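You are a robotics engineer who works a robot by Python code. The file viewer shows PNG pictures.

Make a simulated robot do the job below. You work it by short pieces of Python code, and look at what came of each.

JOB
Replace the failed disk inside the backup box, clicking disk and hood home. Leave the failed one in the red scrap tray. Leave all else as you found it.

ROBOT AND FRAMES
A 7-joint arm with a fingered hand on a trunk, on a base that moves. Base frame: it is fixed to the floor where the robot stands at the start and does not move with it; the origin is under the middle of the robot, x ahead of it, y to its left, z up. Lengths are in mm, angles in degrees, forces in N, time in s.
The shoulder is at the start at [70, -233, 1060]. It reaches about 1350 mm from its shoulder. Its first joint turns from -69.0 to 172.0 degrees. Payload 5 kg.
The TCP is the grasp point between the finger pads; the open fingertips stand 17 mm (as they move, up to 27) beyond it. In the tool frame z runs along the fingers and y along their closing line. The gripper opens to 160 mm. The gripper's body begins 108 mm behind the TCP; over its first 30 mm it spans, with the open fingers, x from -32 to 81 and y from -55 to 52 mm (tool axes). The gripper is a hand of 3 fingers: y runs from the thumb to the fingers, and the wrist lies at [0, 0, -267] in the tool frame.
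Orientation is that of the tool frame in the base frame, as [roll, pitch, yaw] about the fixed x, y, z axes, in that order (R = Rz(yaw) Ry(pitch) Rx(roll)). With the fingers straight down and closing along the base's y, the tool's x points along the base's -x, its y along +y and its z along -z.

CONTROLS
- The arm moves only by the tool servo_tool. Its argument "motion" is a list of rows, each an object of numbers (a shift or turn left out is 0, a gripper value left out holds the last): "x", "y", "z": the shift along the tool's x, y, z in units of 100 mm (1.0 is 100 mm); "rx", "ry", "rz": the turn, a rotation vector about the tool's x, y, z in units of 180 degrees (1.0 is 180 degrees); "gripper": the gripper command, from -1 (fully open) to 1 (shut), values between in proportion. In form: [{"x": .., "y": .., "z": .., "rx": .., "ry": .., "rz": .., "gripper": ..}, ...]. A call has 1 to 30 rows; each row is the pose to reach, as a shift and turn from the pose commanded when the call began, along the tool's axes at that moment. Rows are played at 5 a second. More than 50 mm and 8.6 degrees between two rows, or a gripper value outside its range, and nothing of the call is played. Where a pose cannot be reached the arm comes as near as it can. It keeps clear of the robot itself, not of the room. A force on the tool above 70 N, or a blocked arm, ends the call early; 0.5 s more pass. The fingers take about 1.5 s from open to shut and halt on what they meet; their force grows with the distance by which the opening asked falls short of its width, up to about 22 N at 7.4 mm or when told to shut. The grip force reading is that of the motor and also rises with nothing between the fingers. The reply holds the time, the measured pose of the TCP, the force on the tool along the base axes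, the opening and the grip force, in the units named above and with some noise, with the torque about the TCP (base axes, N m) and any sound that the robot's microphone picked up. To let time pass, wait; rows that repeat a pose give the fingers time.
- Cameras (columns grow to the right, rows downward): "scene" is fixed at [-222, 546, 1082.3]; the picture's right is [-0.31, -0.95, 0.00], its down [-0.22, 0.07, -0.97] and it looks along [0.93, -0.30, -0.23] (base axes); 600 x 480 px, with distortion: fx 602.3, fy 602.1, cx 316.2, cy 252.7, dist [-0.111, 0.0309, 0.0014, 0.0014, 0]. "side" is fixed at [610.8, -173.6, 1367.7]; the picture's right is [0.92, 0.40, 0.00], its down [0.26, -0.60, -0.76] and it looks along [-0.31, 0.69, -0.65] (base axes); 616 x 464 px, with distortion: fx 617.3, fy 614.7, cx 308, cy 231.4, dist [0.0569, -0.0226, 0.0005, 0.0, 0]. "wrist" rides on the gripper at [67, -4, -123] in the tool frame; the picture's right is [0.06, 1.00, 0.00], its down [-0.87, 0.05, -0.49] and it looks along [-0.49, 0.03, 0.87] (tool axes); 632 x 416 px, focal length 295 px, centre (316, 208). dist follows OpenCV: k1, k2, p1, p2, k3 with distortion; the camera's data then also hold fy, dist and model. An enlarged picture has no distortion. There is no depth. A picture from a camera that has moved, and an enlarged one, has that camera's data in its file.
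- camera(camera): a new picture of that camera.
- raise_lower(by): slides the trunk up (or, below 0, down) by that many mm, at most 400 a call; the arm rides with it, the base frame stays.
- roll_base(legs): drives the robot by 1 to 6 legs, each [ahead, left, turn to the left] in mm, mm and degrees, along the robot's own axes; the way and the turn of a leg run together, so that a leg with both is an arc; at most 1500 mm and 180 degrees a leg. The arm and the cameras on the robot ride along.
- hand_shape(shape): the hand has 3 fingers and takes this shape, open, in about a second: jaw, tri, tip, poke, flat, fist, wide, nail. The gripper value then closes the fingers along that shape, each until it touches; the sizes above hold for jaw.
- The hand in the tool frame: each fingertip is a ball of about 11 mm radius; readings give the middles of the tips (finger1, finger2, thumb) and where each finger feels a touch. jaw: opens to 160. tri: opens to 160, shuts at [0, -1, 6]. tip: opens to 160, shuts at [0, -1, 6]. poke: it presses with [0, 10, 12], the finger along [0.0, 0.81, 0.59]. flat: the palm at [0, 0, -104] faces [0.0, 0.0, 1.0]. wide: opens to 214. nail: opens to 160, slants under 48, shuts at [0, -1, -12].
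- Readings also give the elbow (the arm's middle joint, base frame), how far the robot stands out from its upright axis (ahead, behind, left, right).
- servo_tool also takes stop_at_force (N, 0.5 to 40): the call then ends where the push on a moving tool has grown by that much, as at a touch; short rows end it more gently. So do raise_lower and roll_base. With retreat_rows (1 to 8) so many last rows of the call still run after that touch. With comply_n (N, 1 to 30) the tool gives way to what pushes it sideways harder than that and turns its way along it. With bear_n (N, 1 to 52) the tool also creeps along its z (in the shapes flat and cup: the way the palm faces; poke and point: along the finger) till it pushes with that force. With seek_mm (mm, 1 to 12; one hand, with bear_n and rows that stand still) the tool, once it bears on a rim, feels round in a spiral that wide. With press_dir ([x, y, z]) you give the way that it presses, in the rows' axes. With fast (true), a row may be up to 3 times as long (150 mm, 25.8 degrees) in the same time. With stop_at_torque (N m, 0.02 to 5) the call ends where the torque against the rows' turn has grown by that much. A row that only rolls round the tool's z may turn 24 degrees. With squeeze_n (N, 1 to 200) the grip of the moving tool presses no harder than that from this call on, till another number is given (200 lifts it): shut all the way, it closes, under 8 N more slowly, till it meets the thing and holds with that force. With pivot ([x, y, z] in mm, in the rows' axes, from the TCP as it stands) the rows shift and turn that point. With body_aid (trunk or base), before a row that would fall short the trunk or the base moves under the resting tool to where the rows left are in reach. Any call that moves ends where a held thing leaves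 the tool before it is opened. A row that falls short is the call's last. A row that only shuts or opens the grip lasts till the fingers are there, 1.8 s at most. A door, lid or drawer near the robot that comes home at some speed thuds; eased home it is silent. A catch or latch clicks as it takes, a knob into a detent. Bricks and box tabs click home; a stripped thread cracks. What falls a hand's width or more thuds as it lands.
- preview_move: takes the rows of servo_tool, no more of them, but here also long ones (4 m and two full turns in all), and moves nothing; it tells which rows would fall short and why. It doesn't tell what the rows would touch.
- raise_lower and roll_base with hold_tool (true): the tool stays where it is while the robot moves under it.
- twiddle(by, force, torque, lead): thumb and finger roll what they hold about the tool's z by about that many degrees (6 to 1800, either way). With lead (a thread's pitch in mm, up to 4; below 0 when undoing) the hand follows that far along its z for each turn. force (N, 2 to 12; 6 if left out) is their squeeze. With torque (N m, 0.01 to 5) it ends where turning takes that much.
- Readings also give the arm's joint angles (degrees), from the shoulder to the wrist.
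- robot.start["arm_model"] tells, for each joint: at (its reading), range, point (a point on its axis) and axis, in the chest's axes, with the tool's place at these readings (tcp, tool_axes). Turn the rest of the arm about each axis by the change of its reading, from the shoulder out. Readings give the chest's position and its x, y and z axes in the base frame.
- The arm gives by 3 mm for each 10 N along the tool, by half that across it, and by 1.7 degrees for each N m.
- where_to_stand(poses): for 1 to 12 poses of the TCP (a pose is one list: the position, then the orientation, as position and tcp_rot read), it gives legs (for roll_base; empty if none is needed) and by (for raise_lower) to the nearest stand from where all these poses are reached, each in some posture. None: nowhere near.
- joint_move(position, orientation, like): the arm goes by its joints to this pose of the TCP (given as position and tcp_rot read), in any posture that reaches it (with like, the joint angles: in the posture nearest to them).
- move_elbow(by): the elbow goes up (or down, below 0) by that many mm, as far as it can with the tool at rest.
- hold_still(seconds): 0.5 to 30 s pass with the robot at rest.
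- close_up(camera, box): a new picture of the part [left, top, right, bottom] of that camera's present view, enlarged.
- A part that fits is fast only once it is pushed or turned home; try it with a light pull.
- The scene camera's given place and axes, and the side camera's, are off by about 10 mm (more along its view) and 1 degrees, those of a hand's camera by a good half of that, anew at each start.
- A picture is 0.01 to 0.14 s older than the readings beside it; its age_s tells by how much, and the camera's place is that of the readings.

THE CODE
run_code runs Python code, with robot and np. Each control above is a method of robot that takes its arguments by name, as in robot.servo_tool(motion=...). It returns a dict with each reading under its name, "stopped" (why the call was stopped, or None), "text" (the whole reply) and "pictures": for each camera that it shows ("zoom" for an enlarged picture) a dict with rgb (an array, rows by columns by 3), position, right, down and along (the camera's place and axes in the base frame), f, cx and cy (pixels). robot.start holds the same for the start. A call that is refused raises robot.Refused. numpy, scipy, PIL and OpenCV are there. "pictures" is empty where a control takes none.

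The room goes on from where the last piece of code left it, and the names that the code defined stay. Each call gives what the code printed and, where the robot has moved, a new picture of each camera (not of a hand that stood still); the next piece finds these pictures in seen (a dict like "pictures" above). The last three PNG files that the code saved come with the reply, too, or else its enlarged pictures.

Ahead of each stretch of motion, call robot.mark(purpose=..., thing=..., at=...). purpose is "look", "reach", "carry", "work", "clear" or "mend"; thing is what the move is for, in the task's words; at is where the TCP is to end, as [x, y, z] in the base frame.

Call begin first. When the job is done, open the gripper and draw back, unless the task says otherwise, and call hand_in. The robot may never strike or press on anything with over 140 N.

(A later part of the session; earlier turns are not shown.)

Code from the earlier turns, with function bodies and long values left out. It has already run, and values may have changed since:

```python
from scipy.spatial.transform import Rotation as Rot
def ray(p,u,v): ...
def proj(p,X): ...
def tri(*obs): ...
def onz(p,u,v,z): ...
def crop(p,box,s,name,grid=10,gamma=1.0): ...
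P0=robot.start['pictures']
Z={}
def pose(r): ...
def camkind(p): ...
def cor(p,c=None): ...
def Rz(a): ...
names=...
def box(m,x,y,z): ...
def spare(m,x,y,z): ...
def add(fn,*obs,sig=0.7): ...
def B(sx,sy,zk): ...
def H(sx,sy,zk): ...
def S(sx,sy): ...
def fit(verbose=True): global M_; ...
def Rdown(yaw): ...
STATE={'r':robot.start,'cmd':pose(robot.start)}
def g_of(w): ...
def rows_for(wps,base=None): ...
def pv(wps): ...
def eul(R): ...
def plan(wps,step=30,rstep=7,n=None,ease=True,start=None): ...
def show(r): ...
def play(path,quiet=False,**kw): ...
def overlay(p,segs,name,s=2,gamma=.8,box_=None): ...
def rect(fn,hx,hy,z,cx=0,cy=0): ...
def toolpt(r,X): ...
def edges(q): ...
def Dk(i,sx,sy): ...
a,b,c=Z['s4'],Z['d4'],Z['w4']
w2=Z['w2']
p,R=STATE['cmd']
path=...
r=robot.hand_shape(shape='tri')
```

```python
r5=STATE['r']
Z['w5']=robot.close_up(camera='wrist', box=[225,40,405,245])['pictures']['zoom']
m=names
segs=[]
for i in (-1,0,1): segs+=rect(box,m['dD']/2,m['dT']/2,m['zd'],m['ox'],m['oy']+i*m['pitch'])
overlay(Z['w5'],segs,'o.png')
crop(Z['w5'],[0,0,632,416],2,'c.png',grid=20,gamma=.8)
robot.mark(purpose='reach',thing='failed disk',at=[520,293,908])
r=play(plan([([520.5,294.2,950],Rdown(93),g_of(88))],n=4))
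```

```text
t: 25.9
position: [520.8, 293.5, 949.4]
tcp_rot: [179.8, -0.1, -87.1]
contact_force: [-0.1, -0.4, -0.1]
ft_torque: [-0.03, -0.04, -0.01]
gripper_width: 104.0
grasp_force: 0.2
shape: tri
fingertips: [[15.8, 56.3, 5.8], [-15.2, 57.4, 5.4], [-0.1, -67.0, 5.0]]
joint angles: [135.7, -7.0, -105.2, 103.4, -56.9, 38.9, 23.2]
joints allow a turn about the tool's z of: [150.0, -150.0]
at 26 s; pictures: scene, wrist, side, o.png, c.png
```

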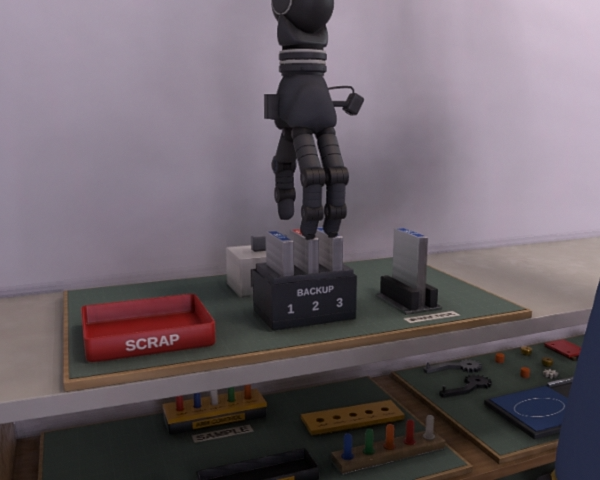

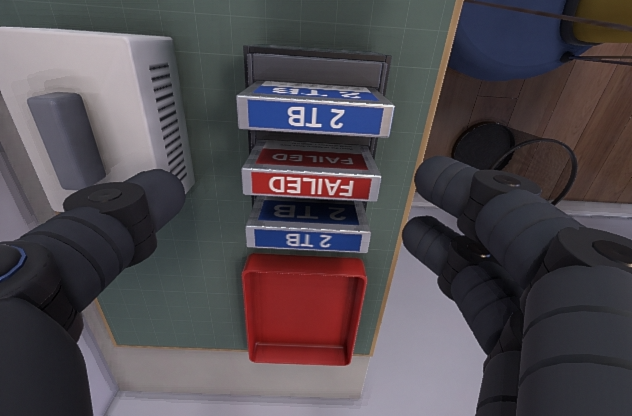

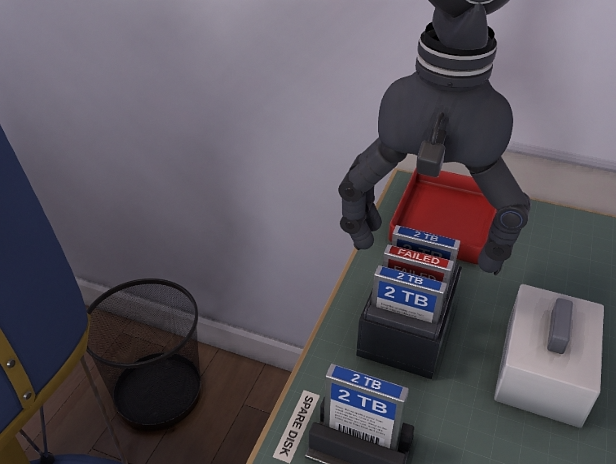

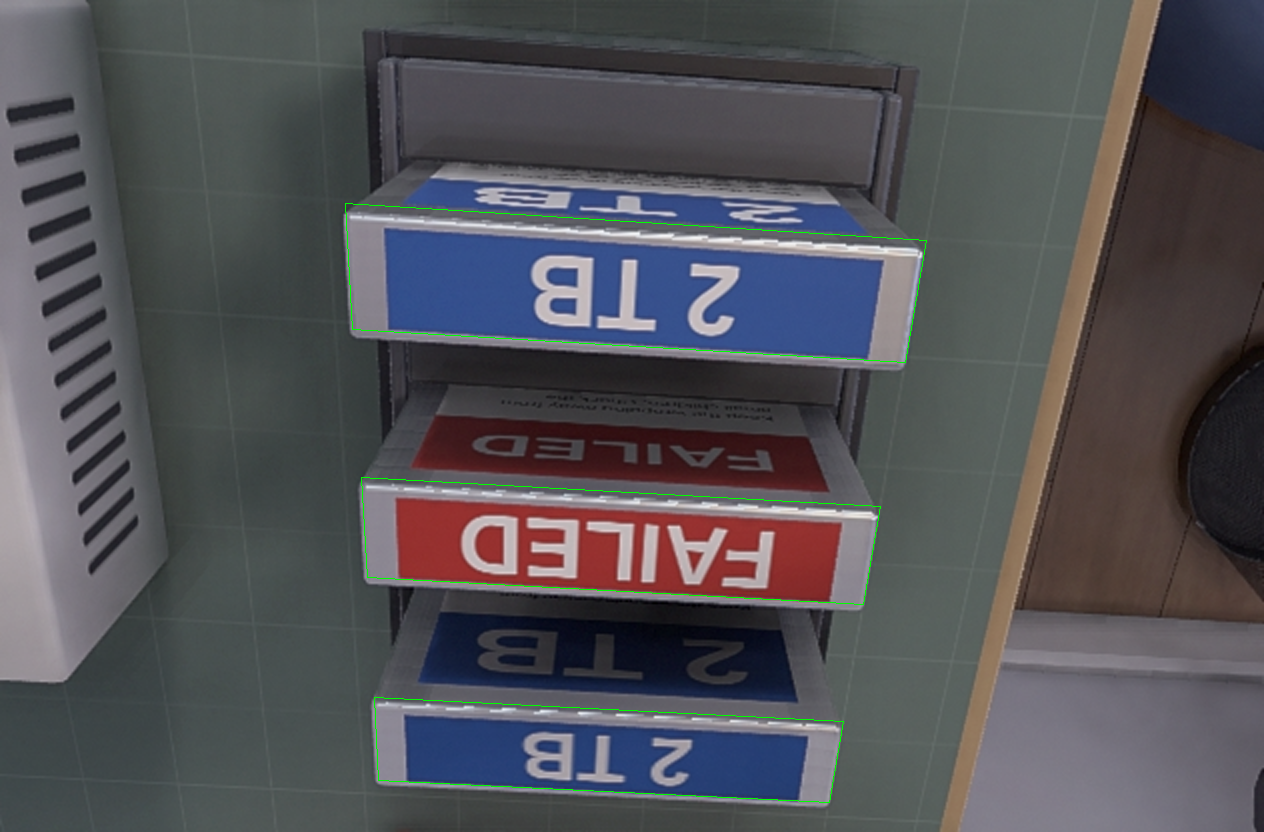

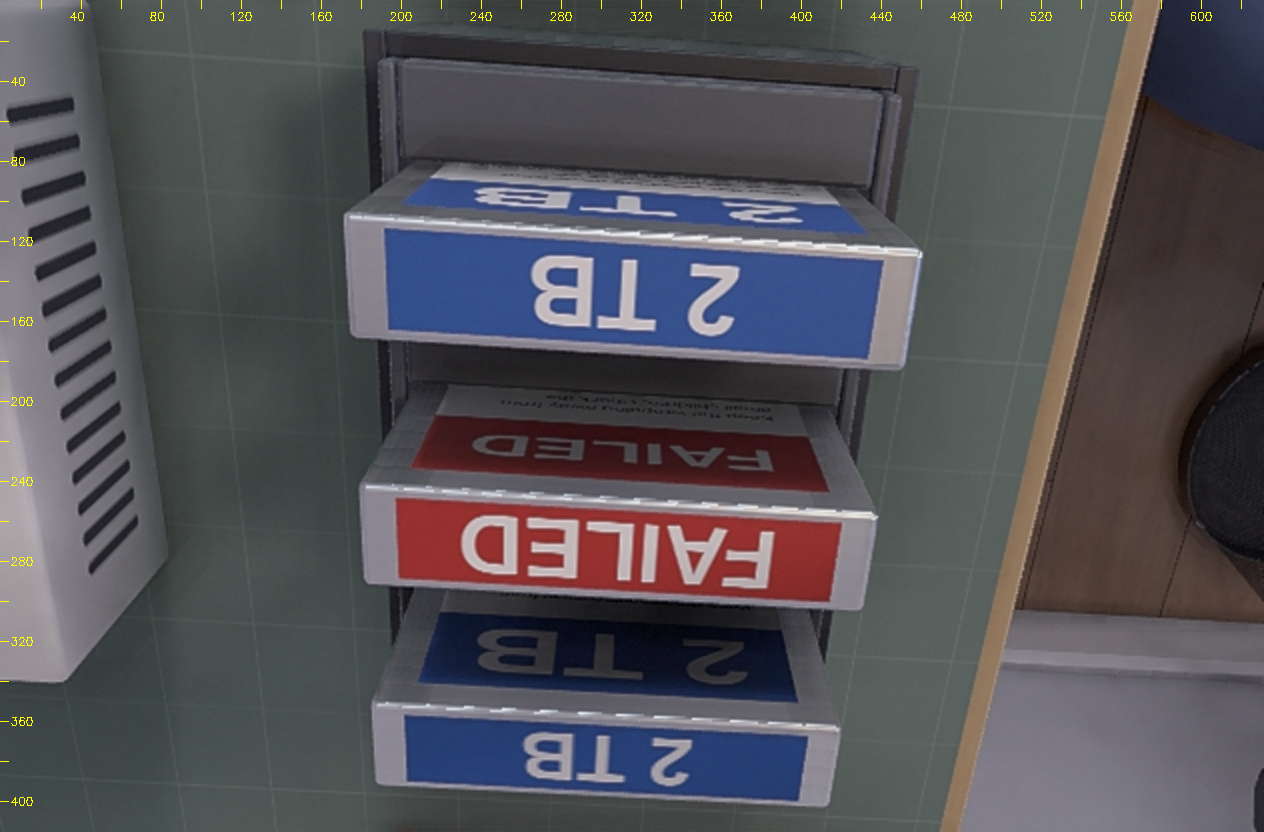

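```python
r=robot.camera(camera='wrist'); print(r['text'])
a=robot.close_up(camera='scene', box=[245,150,375,280])['pictures']['zoom']
b=robot.close_up(camera='side', box=[320,130,550,300])['pictures']['zoom']
for n_,q in (('a',a),('b',b),('c',r['pictures']['wrist'])):
    crop(q,[0,0,q['rgb'].shape[1],q['rgb'].shape[0]],2,n_+'.png',grid=20,gamma=.55)
```

```text
taken
at 26 s; pictures: a.png, b.png, c.png
```

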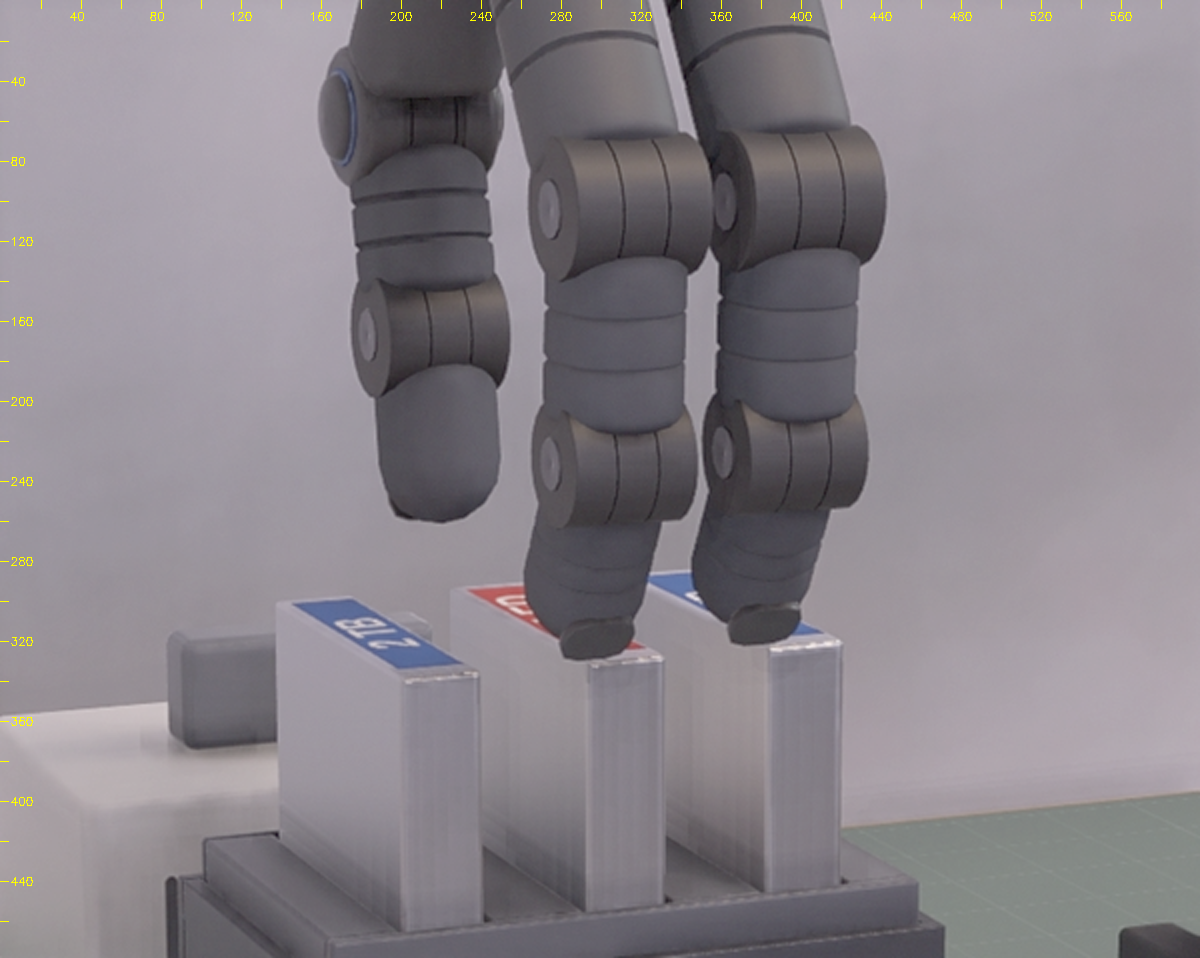

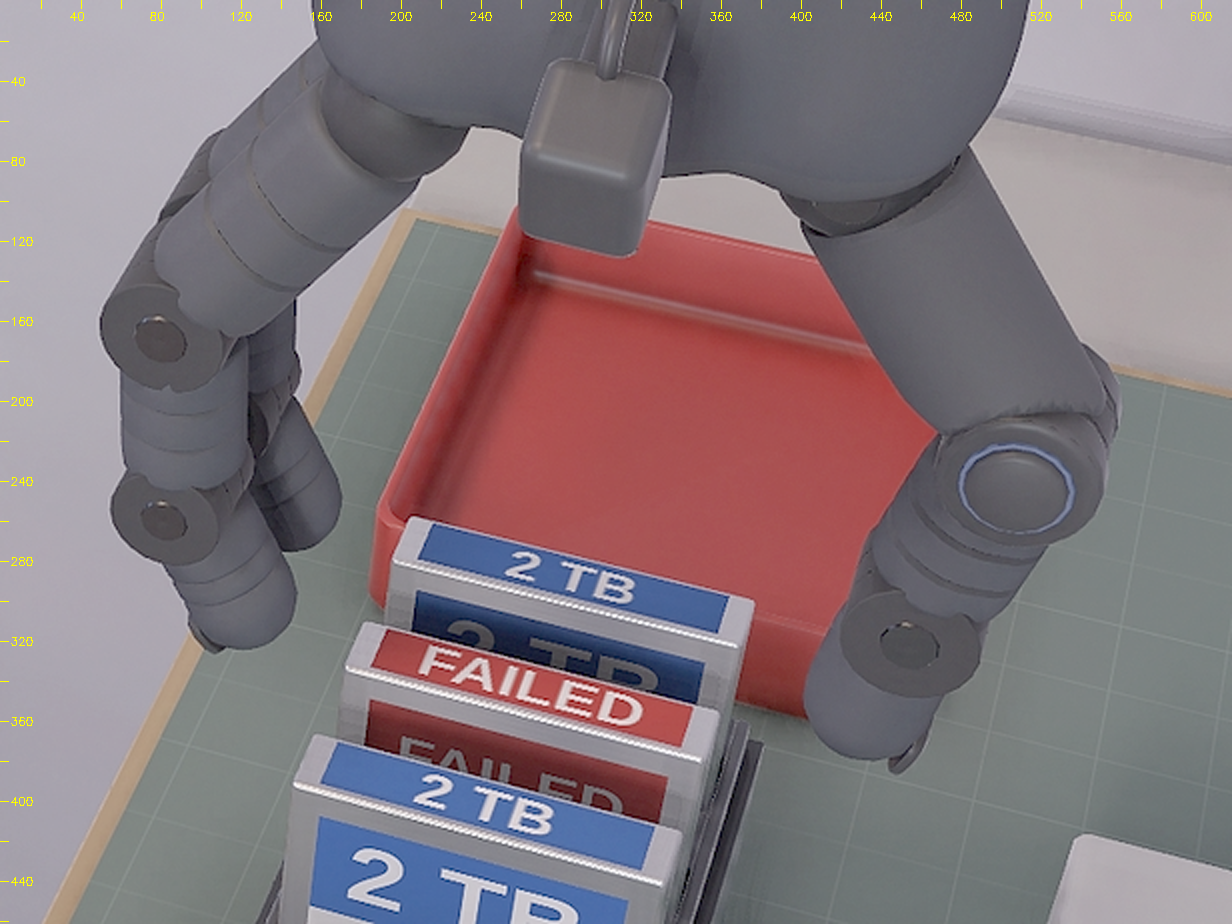

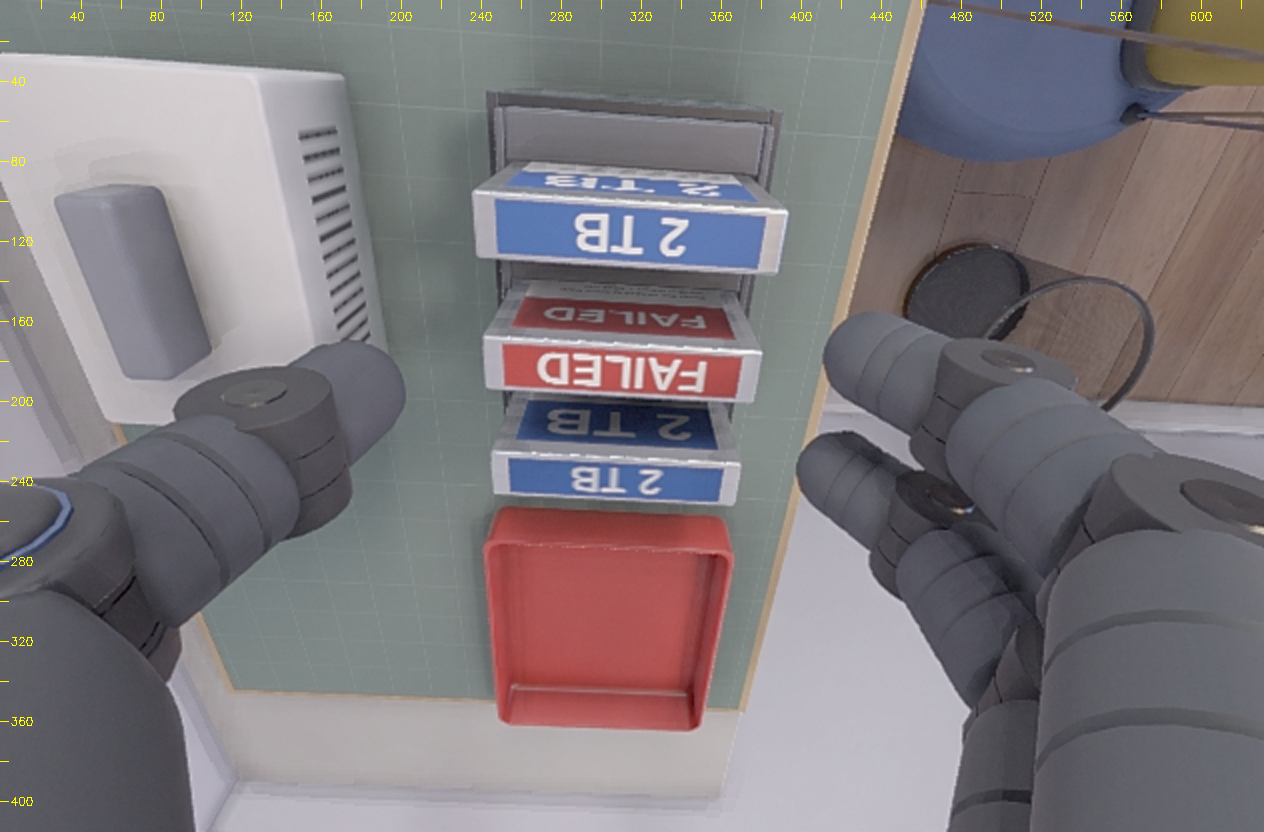

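```python
robot.mark(purpose='reach',thing='failed disk',at=[521,294,907])
Rd=Rdown(92.9)
r=play(plan([([521.1,294.5,907],Rd,g_of(86))],n=6),stop_at_force=5)
PRE=r
if not r['stopped']:
    p,R=STATE['cmd']
    r=play([(p,R,1.0)]*3,squeeze_n=14)
    a=robot.close_up(camera='wrist', box=[180,90,450,280])['pictures']['zoom']
    b=robot.close_up(camera='side', box=[330,190,510,325])['pictures']['zoom']
    for n_,q in (('a',a),('b',b)):
        crop(q,[0,0,q['rgb'].shape[1],q['rgb'].shape[0]],2,n_+'.png',grid=20,gamma=.6)
```

```text
t: 28.4
position: [521.1, 293.8, 907.0]
tcp_rot: [179.7, 0.0, -87.1]
contact_force: [1.3, 0.0, 0.2]
ft_torque: [-0.01, 0.01, -0.01]
gripper_width: 86.5
grasp_force: 0.0
shape: tri
fingertips: [[15.3, 53.7, 5.8], [-14.4, 54.3, 5.6], [0.1, -55.2, 4.9]]
joint angles: [133.1, -8.0, -106.8, 104.9, -55.2, 35.2, 24.7]
joints allow a turn about the tool's z of: [150.0, -120.0]
t: 30.5
position: [521.9, 292.9, 906.9]
tcp_rot: [179.9, 0.0, -87.2]
contact_force: [4.8, 1.0, 0.3]
mean force: [0.96, 0.14, 0.02]
ft_torque: [-0.05, -0.06, 0.0]
gripper_width: 57.4
grasp_force: 14.2
shape: tri
fingertips: [[14.6, 39.4, 6.0], [-15.1, 34.5, 4.5], [0.0, -42.1, 5.7]]
touch: [[8.1, 36.7, 5.1], [-6.7, 35.0, 2.5], [-0.1, -32.2, 4.7]]
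joint angles: [133.1, -8.0, -106.8, 104.8, -55.3, 35.2, 24.7]
joints allow a turn about the tool's z of: [150.0, -120.0]
at 31 s; pictures: scene, wrist, side, a.png, b.png
```

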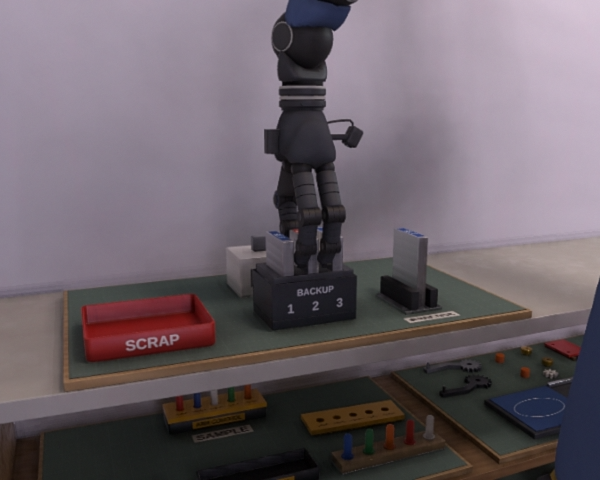

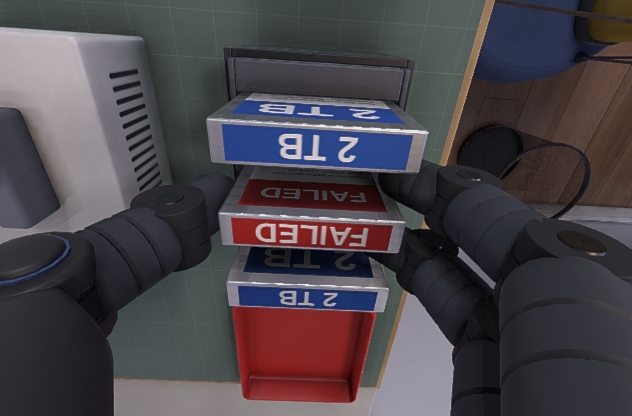

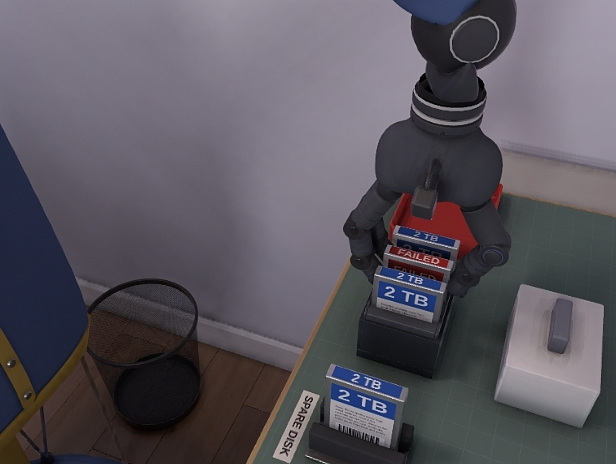

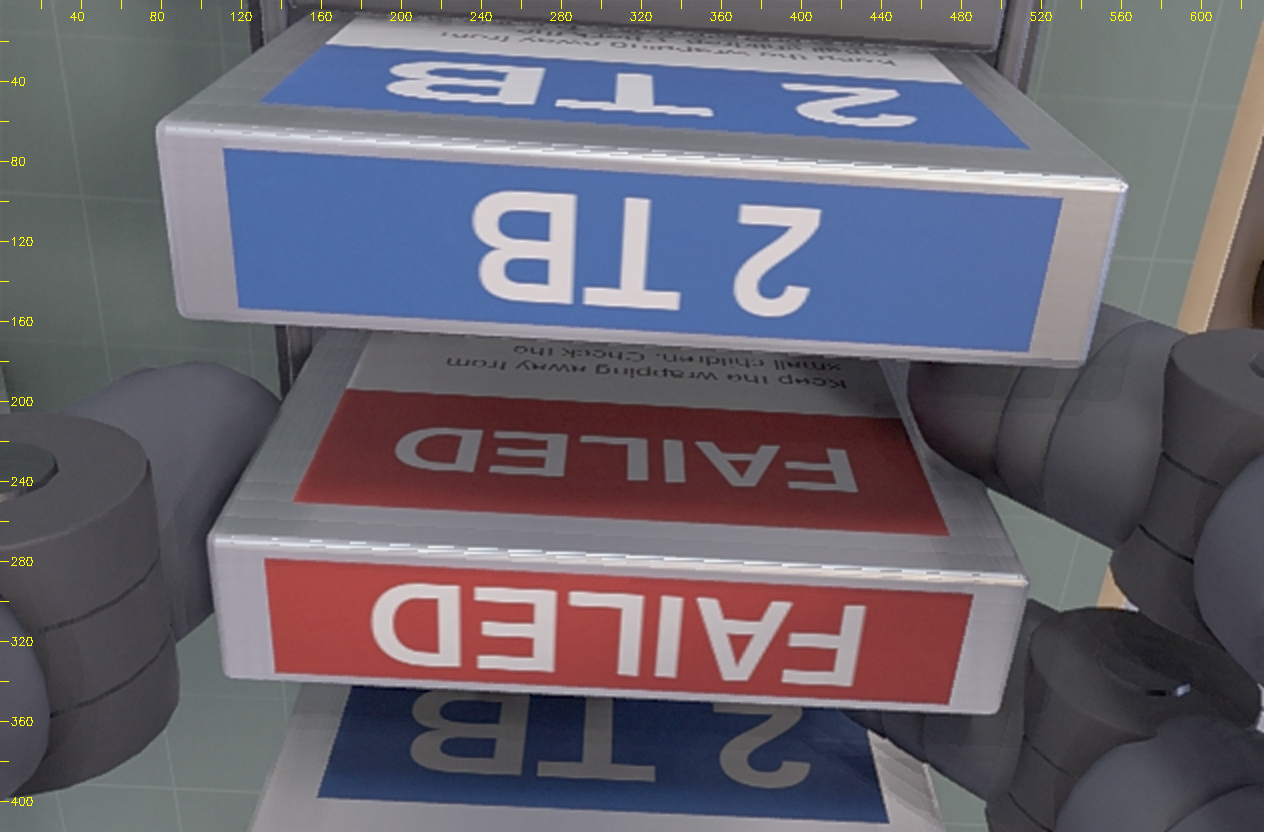

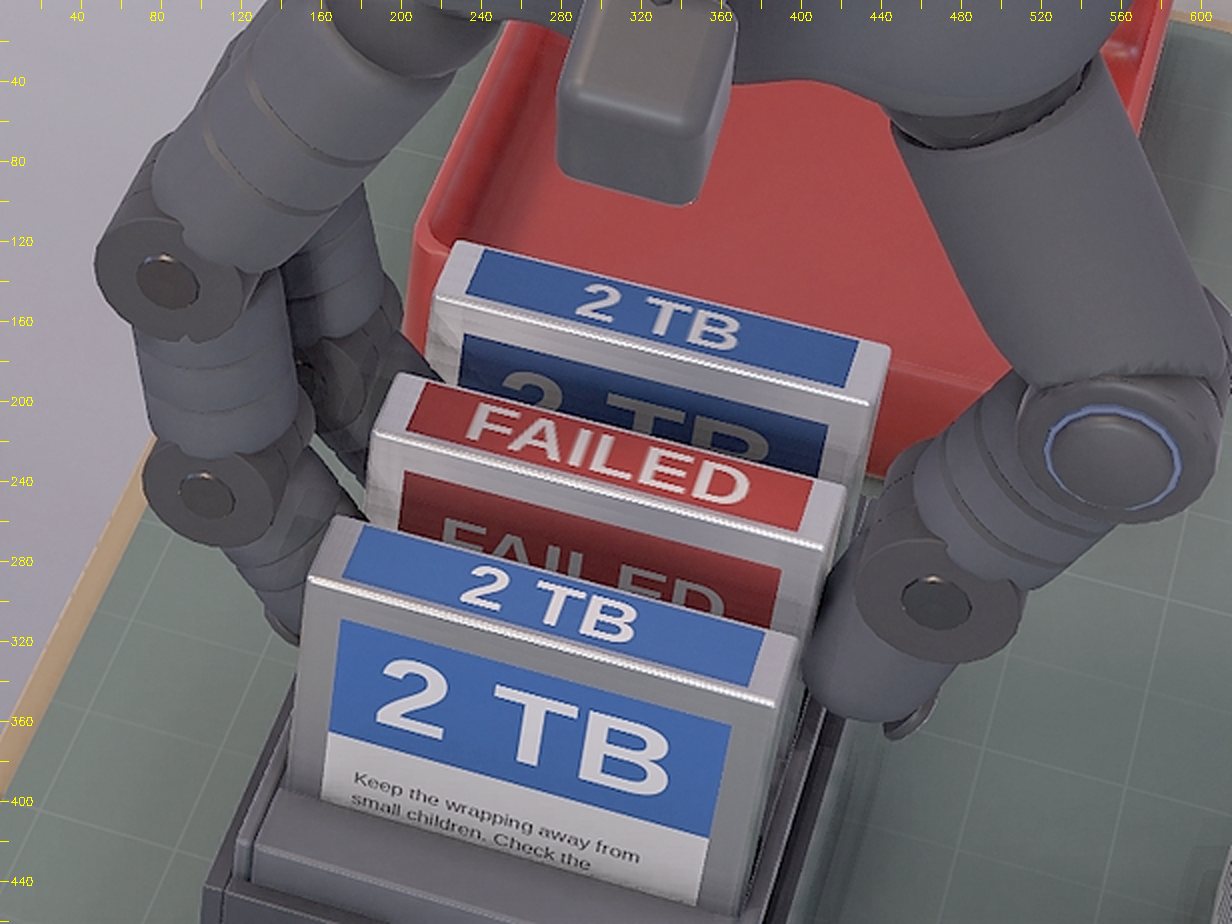

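```python
GRIP1=STATE['r']; WG1=seen['wrist']
robot.mark(purpose='work',thing='failed disk',at=[521,294,927])
p,R=STATE['cmd']
r=play([(p+[0,0,dz],R,1.0) for dz in (0,2,4,6,9,12,16,20)],stop_at_force=32)
a=robot.close_up(camera='wrist', box=[180,90,450,280])['pictures']['zoom']
b=robot.close_up(camera='scene', box=[245,190,375,294])['pictures']['zoom']
for n_,q in (('a',a),('b',b)):
    crop(q,[0,0,q['rgb'].shape[1],q['rgb'].shape[0]],2,n_+'.png',grid=20,gamma=.6)
```

```text
t: 32.5
position: [522.2, 293.3, 926.9]
tcp_rot: [-179.8, 0.0, -87.1]
contact_force: [4.0, 0.1, -2.6]
ft_torque: [0.01, -0.21, 0.01]
gripper_width: 53.1
grasp_force: 14.1
shape: tri
fingertips: [[14.9, 35.6, 6.1], [-15.3, 33.1, 5.4], [0.2, -38.7, 5.0]]
touch: [[8.9, 36.7, 3.8], [-7.0, 35.8, 1.8], [0.1, -30.2, 4.7]]
joint angles: [134.3, -7.6, -106.0, 104.3, -56.1, 36.6, 24.1]
joints allow a turn about the tool's z of: [150.0, -130.0]
heard: pop
at 33 s; pictures: scene, wrist, side, a.png, b.png
```

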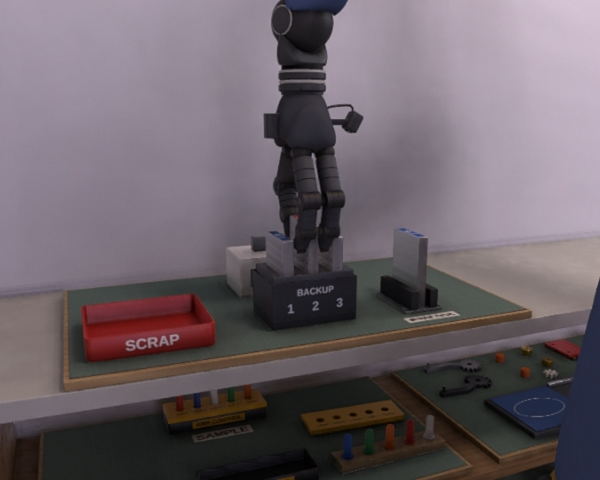

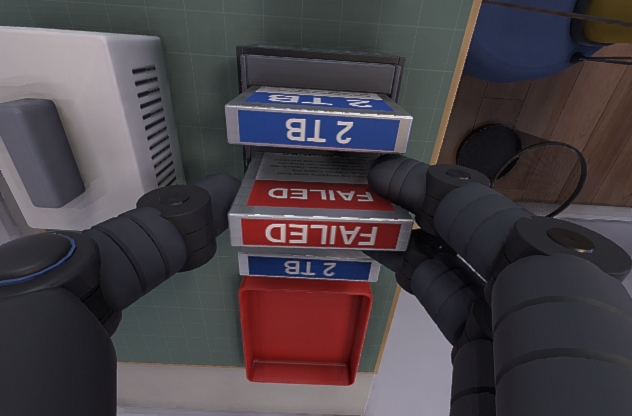

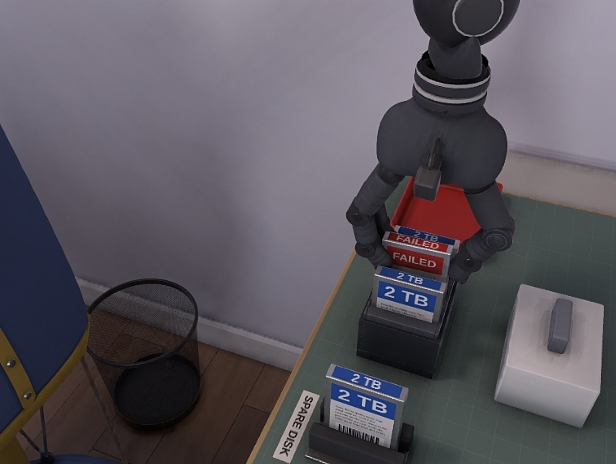

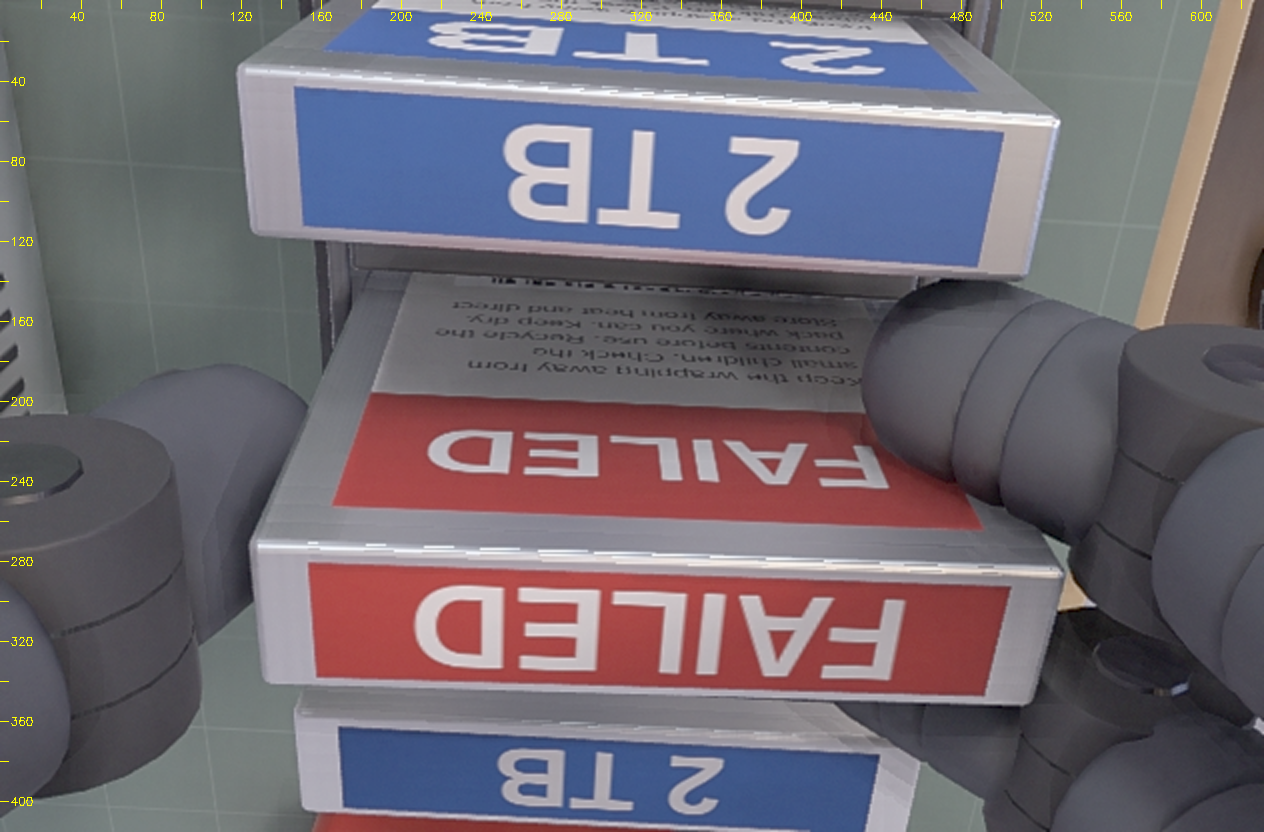

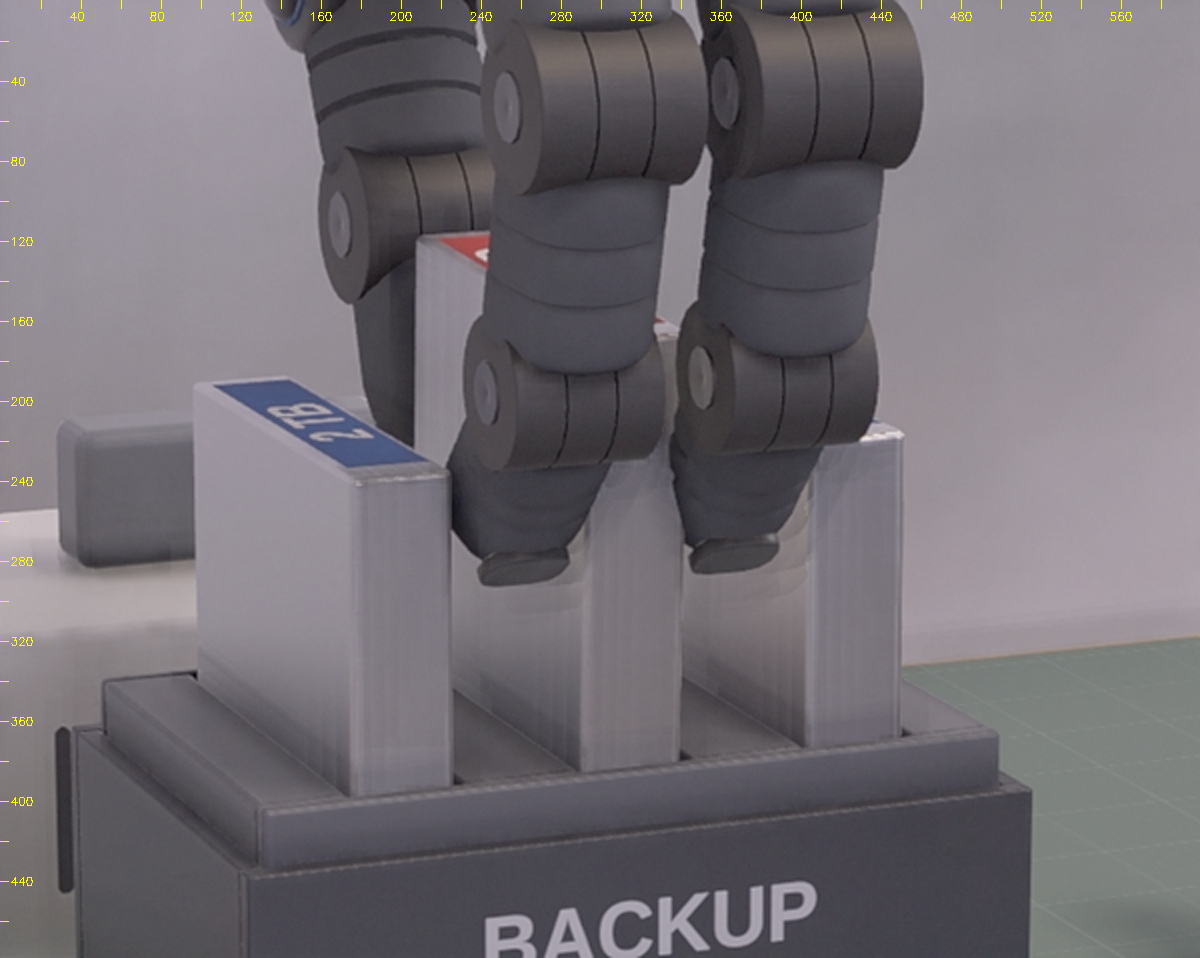

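```python
cd=cor(P0['side']); cwr=cor(seen['wrist'])
print('bin bottom',onz(cd,158,391,5),onz(cwr,491,152,5),'edge',onz(cd,115,385,5),onz(cd,200,397,5))
print('bin top',tri((cd,142,324),(cwr,535,180)))
print('base edge', [onz(cwr,u,v,z).tolist() for u,v in ((465,40),(510,79),(570,65)) for z in (50,250)])
print(STATE['r']['stands out'], STATE['r']['robot x, y, heading'])
def Rtilt(yaw,tilt):  # fingers lean toward the tool's +x (camera side) for tilt>0
    return Rdown(yaw)@Rot.from_euler('y',tilt,degrees=True).as_matrix()
for nm,R_,pp in (('cam top',Rtilt(183,60),[478,503,838]),('cam under',Rtilt(3,-60),[478,503,838]),('cam top50',Rtilt(183,45),[478,503,838]),('upright',Rdown(93),[510,480,895]),('A',Rdown(93),[510,535,838])):
    print(nm,R_[:,2].round(2),R_[:,0].round(2))
    print(robot.where_to_stand(poses=[pp+eul(R_),[521,293,907]+eul(Rdown(93)),[521,293,1020]+eul(Rdown(93)),[521,131,900]+eul(Rdown(93))])['text'].replace('\n',' '))
```

```text
bin bottom [-127.7  525.7    5. ] [-137.6  513.9    5. ] edge [-239.4  496.2    5. ] [-19.9 553.9   5. ]
bin top (array([-87.6, 491.3, 317.1]), [3.2, 3.2])
base edge [[101.9, 185.1, 50.0], [187.9, 194.1, 250.0], [-72.7, 270.7, 50.0], [48.6, 262.3, 250.0], [-234.7, 213.6, 50.0], [-80.6, 216.8, 250.0]]
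[610.0, 280.0, 351.0, 311.0] [-1.4, -0.2, 0.2]
cam top [ 0.86  0.05 -0.5 ] [0.5  0.03 0.87]
legs: [[-75.0, 0.0, 0.0]] by: 100.0
cam under [ 0.86  0.05 -0.5 ] [-0.5  -0.03 -0.87]
legs: [[-75.0, 0.0, 0.0]] by: 100.0
cam top50 [ 0.71  0.04 -0.71] [0.71 0.04 0.71]
legs: [[-150.0, 0.0, 0.0]] by: 100.0
upright [ 0.  0. -1.] [ 0.05 -1.    0.  ]
legs: [[0.0, 75.0, 0.0]] by: 0.0
A [ 0.  0. -1.] [ 0.05 -1.    0.  ]
legs: [[0.0, 0.0, 15.0]] by: 0.0
at 33 s; pictures: scene, wrist, side
```

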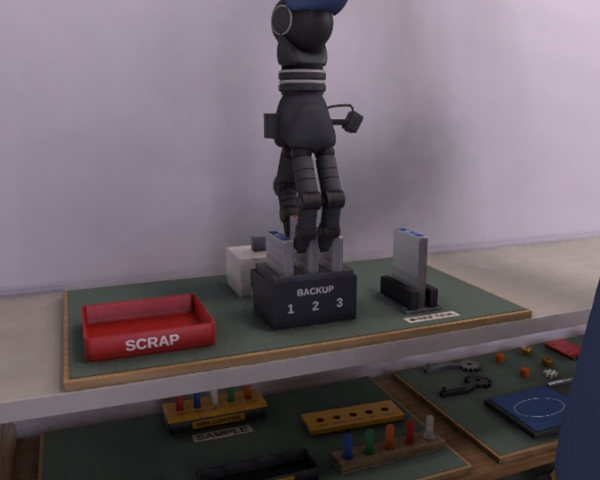

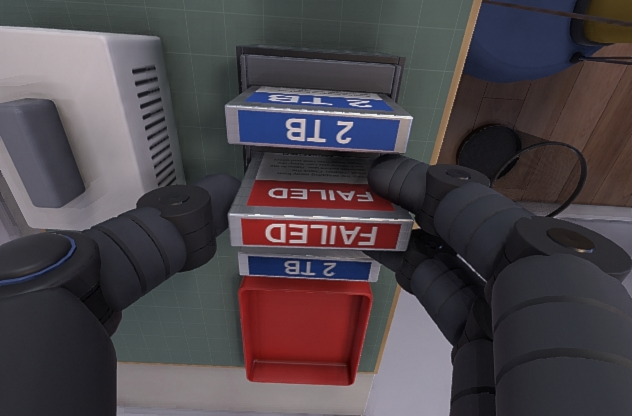

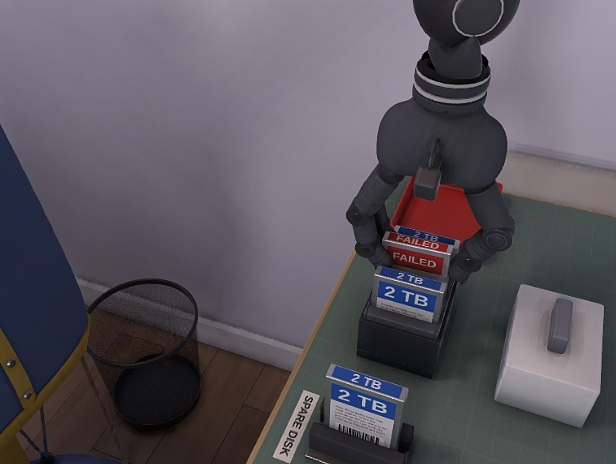

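```python
def pvb(wps,turn,d=(0,0,0)):
    T=Rz(-turn); d=np.array(d,float)
    w=[(T@(np.array(p,float)-d),T@R,None) for p,R,_ in wps]
    t=robot.preview_move(motion=rows_for(w))['text']; return t.split('\n')[0][:230]
def pathB(yaw,tilt):
    ym=(93+yaw)/2
    return [([521,293,1025],Rdown(93),0),([510,380,1025],Rtilt(93+(yaw-93)*.4,tilt*.2),0),([490,460,990],Rtilt(93+(yaw-93)*.8,tilt*.6),0),([480,500,920],Rtilt(yaw,tilt*.9),0),([478,503,870],Rtilt(yaw,tilt),0),([478,503,838],Rtilt(yaw,tilt),0)]
for yaw,tilt in ((183,60),(3,-60),(183,40),(3,-40)):
    for turn,d in ((15,(0,0,0)),(25,(0,0,0)),(35,(0,0,0)),(25,(0,0,100)),(25,(0,0,-100))):
        print(yaw,tilt,turn,d,pvb(pathB(yaw,tilt),turn,d))
for turn in (15,20,25,35):
    print('A',turn,pvb([([521,293,1025],Rdown(93),0),([515,400,1025],Rdown(93),0),([510,460,990],Rdown(93),0),([510,460,895],Rdown(93),0),([510,535,838],Rdown(93),0),([510,535,950],Rdown(93),0),([521,293,1000],Rdown(93),0),([521,131,980],Rdown(93),0),([521,131,895],Rdown(93),0),([521,131,1020],Rdown(93),0),([667,300,1000],Rdown(93),0),([667,300,890],Rdown(93),0)],turn))
```

```text
183 60 15 (0, 0, 0) would fall short: row 3, 4, 5, 6 (row 3: the arm would meet the robot's body; short by 50.0 mm and 25.0 degrees; the last pose is in reach with the trunk moved by 300.0 mm; with body_aid the robot looks for a place from which the 
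183 60 25 (0, 0, 0) would fall short: row 3, 4, 5, 6 (row 3: the arm would meet the robot's body; short by 6.0 mm and 3.0 degrees; the last pose is in reach with the trunk moved by 350.0 mm; with body_aid the robot looks for a place from which the ro
183 60 35 (0, 0, 0) would fall short: row 4, 5, 6 (row 4: the arm would meet the robot's body; short by 25.0 mm and 8.0 degrees; the last pose is in reach with the trunk moved by -400.0 mm; with body_aid the robot looks for a place from which the row
183 60 25 (0, 0, 100) would fall short: row 4, 5, 6 (row 4: the arm would meet the robot's body; short by 77.0 mm and 24.0 degrees; the last pose is in reach with the trunk moved by 250.0 mm; with body_aid the robot looks for a place from which the row
183 60 25 (0, 0, -100) would fall short: row 3, 4, 5, 6 (row 3: the arm would meet the robot's body; short by 30.0 mm and 14.0 degrees; the last pose is in reach with the trunk moved by 450.0 mm; with body_aid the robot looks for a place from which the 
3 -60 15 (0, 0, 0) would fall short: row 4, 5, 6 (row 4: the arm would meet the robot's body; short by 51.0 mm and 16.0 degrees; the last pose is in reach with the trunk moved by 300.0 mm; with body_aid the robot looks for a place from which the row
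3 -60 25 (0, 0, 0) would fall short: row 4, 5, 6 (row 4: the arm would meet the robot's body; short by 40.0 mm and 13.0 degrees; the last pose is in reach with the trunk moved by 350.0 mm; with body_aid the robot looks for a place from which the row
3 -60 35 (0, 0, 0) would fall short: row 4, 5, 6 (row 4: the arm would meet the robot's body; short by 10.0 mm and 3.0 degrees; the last pose is in reach with the trunk moved by -350.0 mm; with body_aid the robot looks for a place from which the row
3 -60 25 (0, 0, 100) would fall short: row 4, 5, 6 (row 4: the arm would meet the robot's body; short by 48.0 mm and 15.0 degrees; the last pose is in reach with the trunk moved by 250.0 mm; with body_aid the robot looks for a place from which the row
3 -60 25 (0, 0, -100) would fall short: row 4, 5, 6 (row 4: the arm would meet the robot's body; short by 30.0 mm and 10.0 degrees; the last pose is in reach with the trunk moved by 450.0 mm; with body_aid the robot looks for a place from which the row
183 40 15 (0, 0, 0) would fall short: row 3, 4, 5, 6 (row 3: the arm would meet the robot's body; short by 16.0 mm and 7.0 degrees; the last pose is in reach with the trunk moved by 250.0 mm; with body_aid the robot looks for a place from which the r
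183 40 25 (0, 0, 0) every row is in reach
183 40 35 (0, 0, 0) every row is in reach
183 40 25 (0, 0, 100) every row is in reach
183 40 25 (0, 0, -100) every row is in reach
3 -40 15 (0, 0, 0) would fall short: row 4, 5, 6 (row 4: the arm would meet the robot's body; short by 17.0 mm and 5.0 degrees; the last pose is in reach with the trunk moved by 250.0 mm; with body_aid the robot looks for a place from which the rows
3 -40 25 (0, 0, 0) every row is in reach
3 -40 35 (0, 0, 0) every row is in reach
3 -40 25 (0, 0, 100) every row is in reach
3 -40 25 (0, 0, -100) every row is in reach
A 15 every row is in reach
A 20 every row is in reach
A 25 every row is in reach
A 35 every row is in reach
at 33 s; pictures: scene, wrist, side
```

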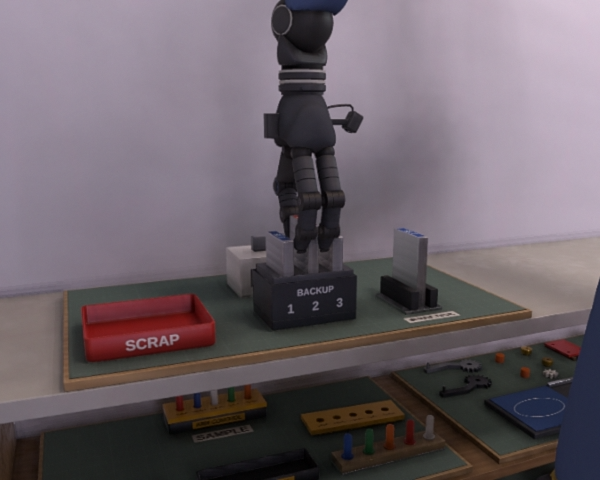

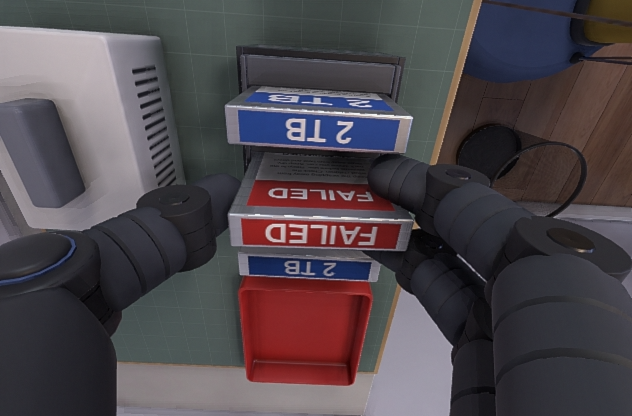

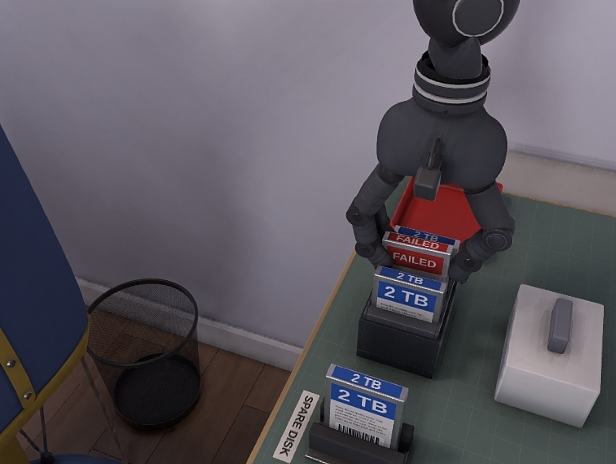

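```python
robot.mark(purpose='mend',thing='failed disk',at=[522,293,912])
r=play(plan([([522.6,294.3,912],Rd,1.0)],n=4),stop_at_force=5)
p,R=STATE['cmd']
if r['stopped']: p=np.array([522.2,294.3,p[2]]);R=Rd
r=play([(p,Rd,g_of(66)),(p,Rd,g_of(76)),(p,Rd,g_of(76))])
a=robot.close_up(camera='wrist', box=[180,90,450,280])['pictures']['zoom']
b=robot.close_up(camera='scene', box=[245,190,375,294])['pictures']['zoom']
for n_,q in (('a',a),('b',b)):
    crop(q,[0,0,q['rgb'].shape[1],q['rgb'].shape[0]],2,n_+'.png',grid=20,gamma=.6)
```

```text
t: 33.7
position: [523.5, 293.4, 911.8]
tcp_rot: [179.7, 0.0, -87.1]
contact_force: [1.9, 0.0, -0.5]
ft_torque: [-0.04, 0.03, 0.01]
gripper_width: 52.5
grasp_force: 13.9
shape: tri
fingertips: [[14.9, 35.2, 4.8], [-14.3, 34.1, 5.0], [0.2, -38.7, 5.0]]
touch: [[7.6, 36.5, 3.4], [-7.1, 36.5, 1.8], [0.4, -28.7, 5.1]]
joint angles: [133.2, -7.9, -106.6, 104.4, -55.8, 35.6, 24.1]
joints allow a turn about the tool's z of: [150.0, -120.0]
t: 35.8
position: [524.4, 293.1, 912.2]
tcp_rot: [-180.0, 0.0, -87.3]
contact_force: [6.0, -0.3, -0.4]
mean force: [5.56, 0.38, -0.82]
ft_torque: [-0.02, -0.03, -0.01]
gripper_width: 79.4
grasp_force: 0.0
shape: tri
fingertips: [[15.0, 52.0, 6.9], [-14.9, 53.3, 5.2], [-0.3, -49.6, 5.3]]
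touch: [[8.0, 53.1, 5.5], [-7.1, 53.0, 4.4], -]
joint angles: [133.2, -7.9, -106.5, 104.5, -55.9, 35.4, 24.2]
joints allow a turn about the tool's z of: [150.0, -120.0]
at 36 s; pictures: scene, wrist, side, a.png, b.png
```

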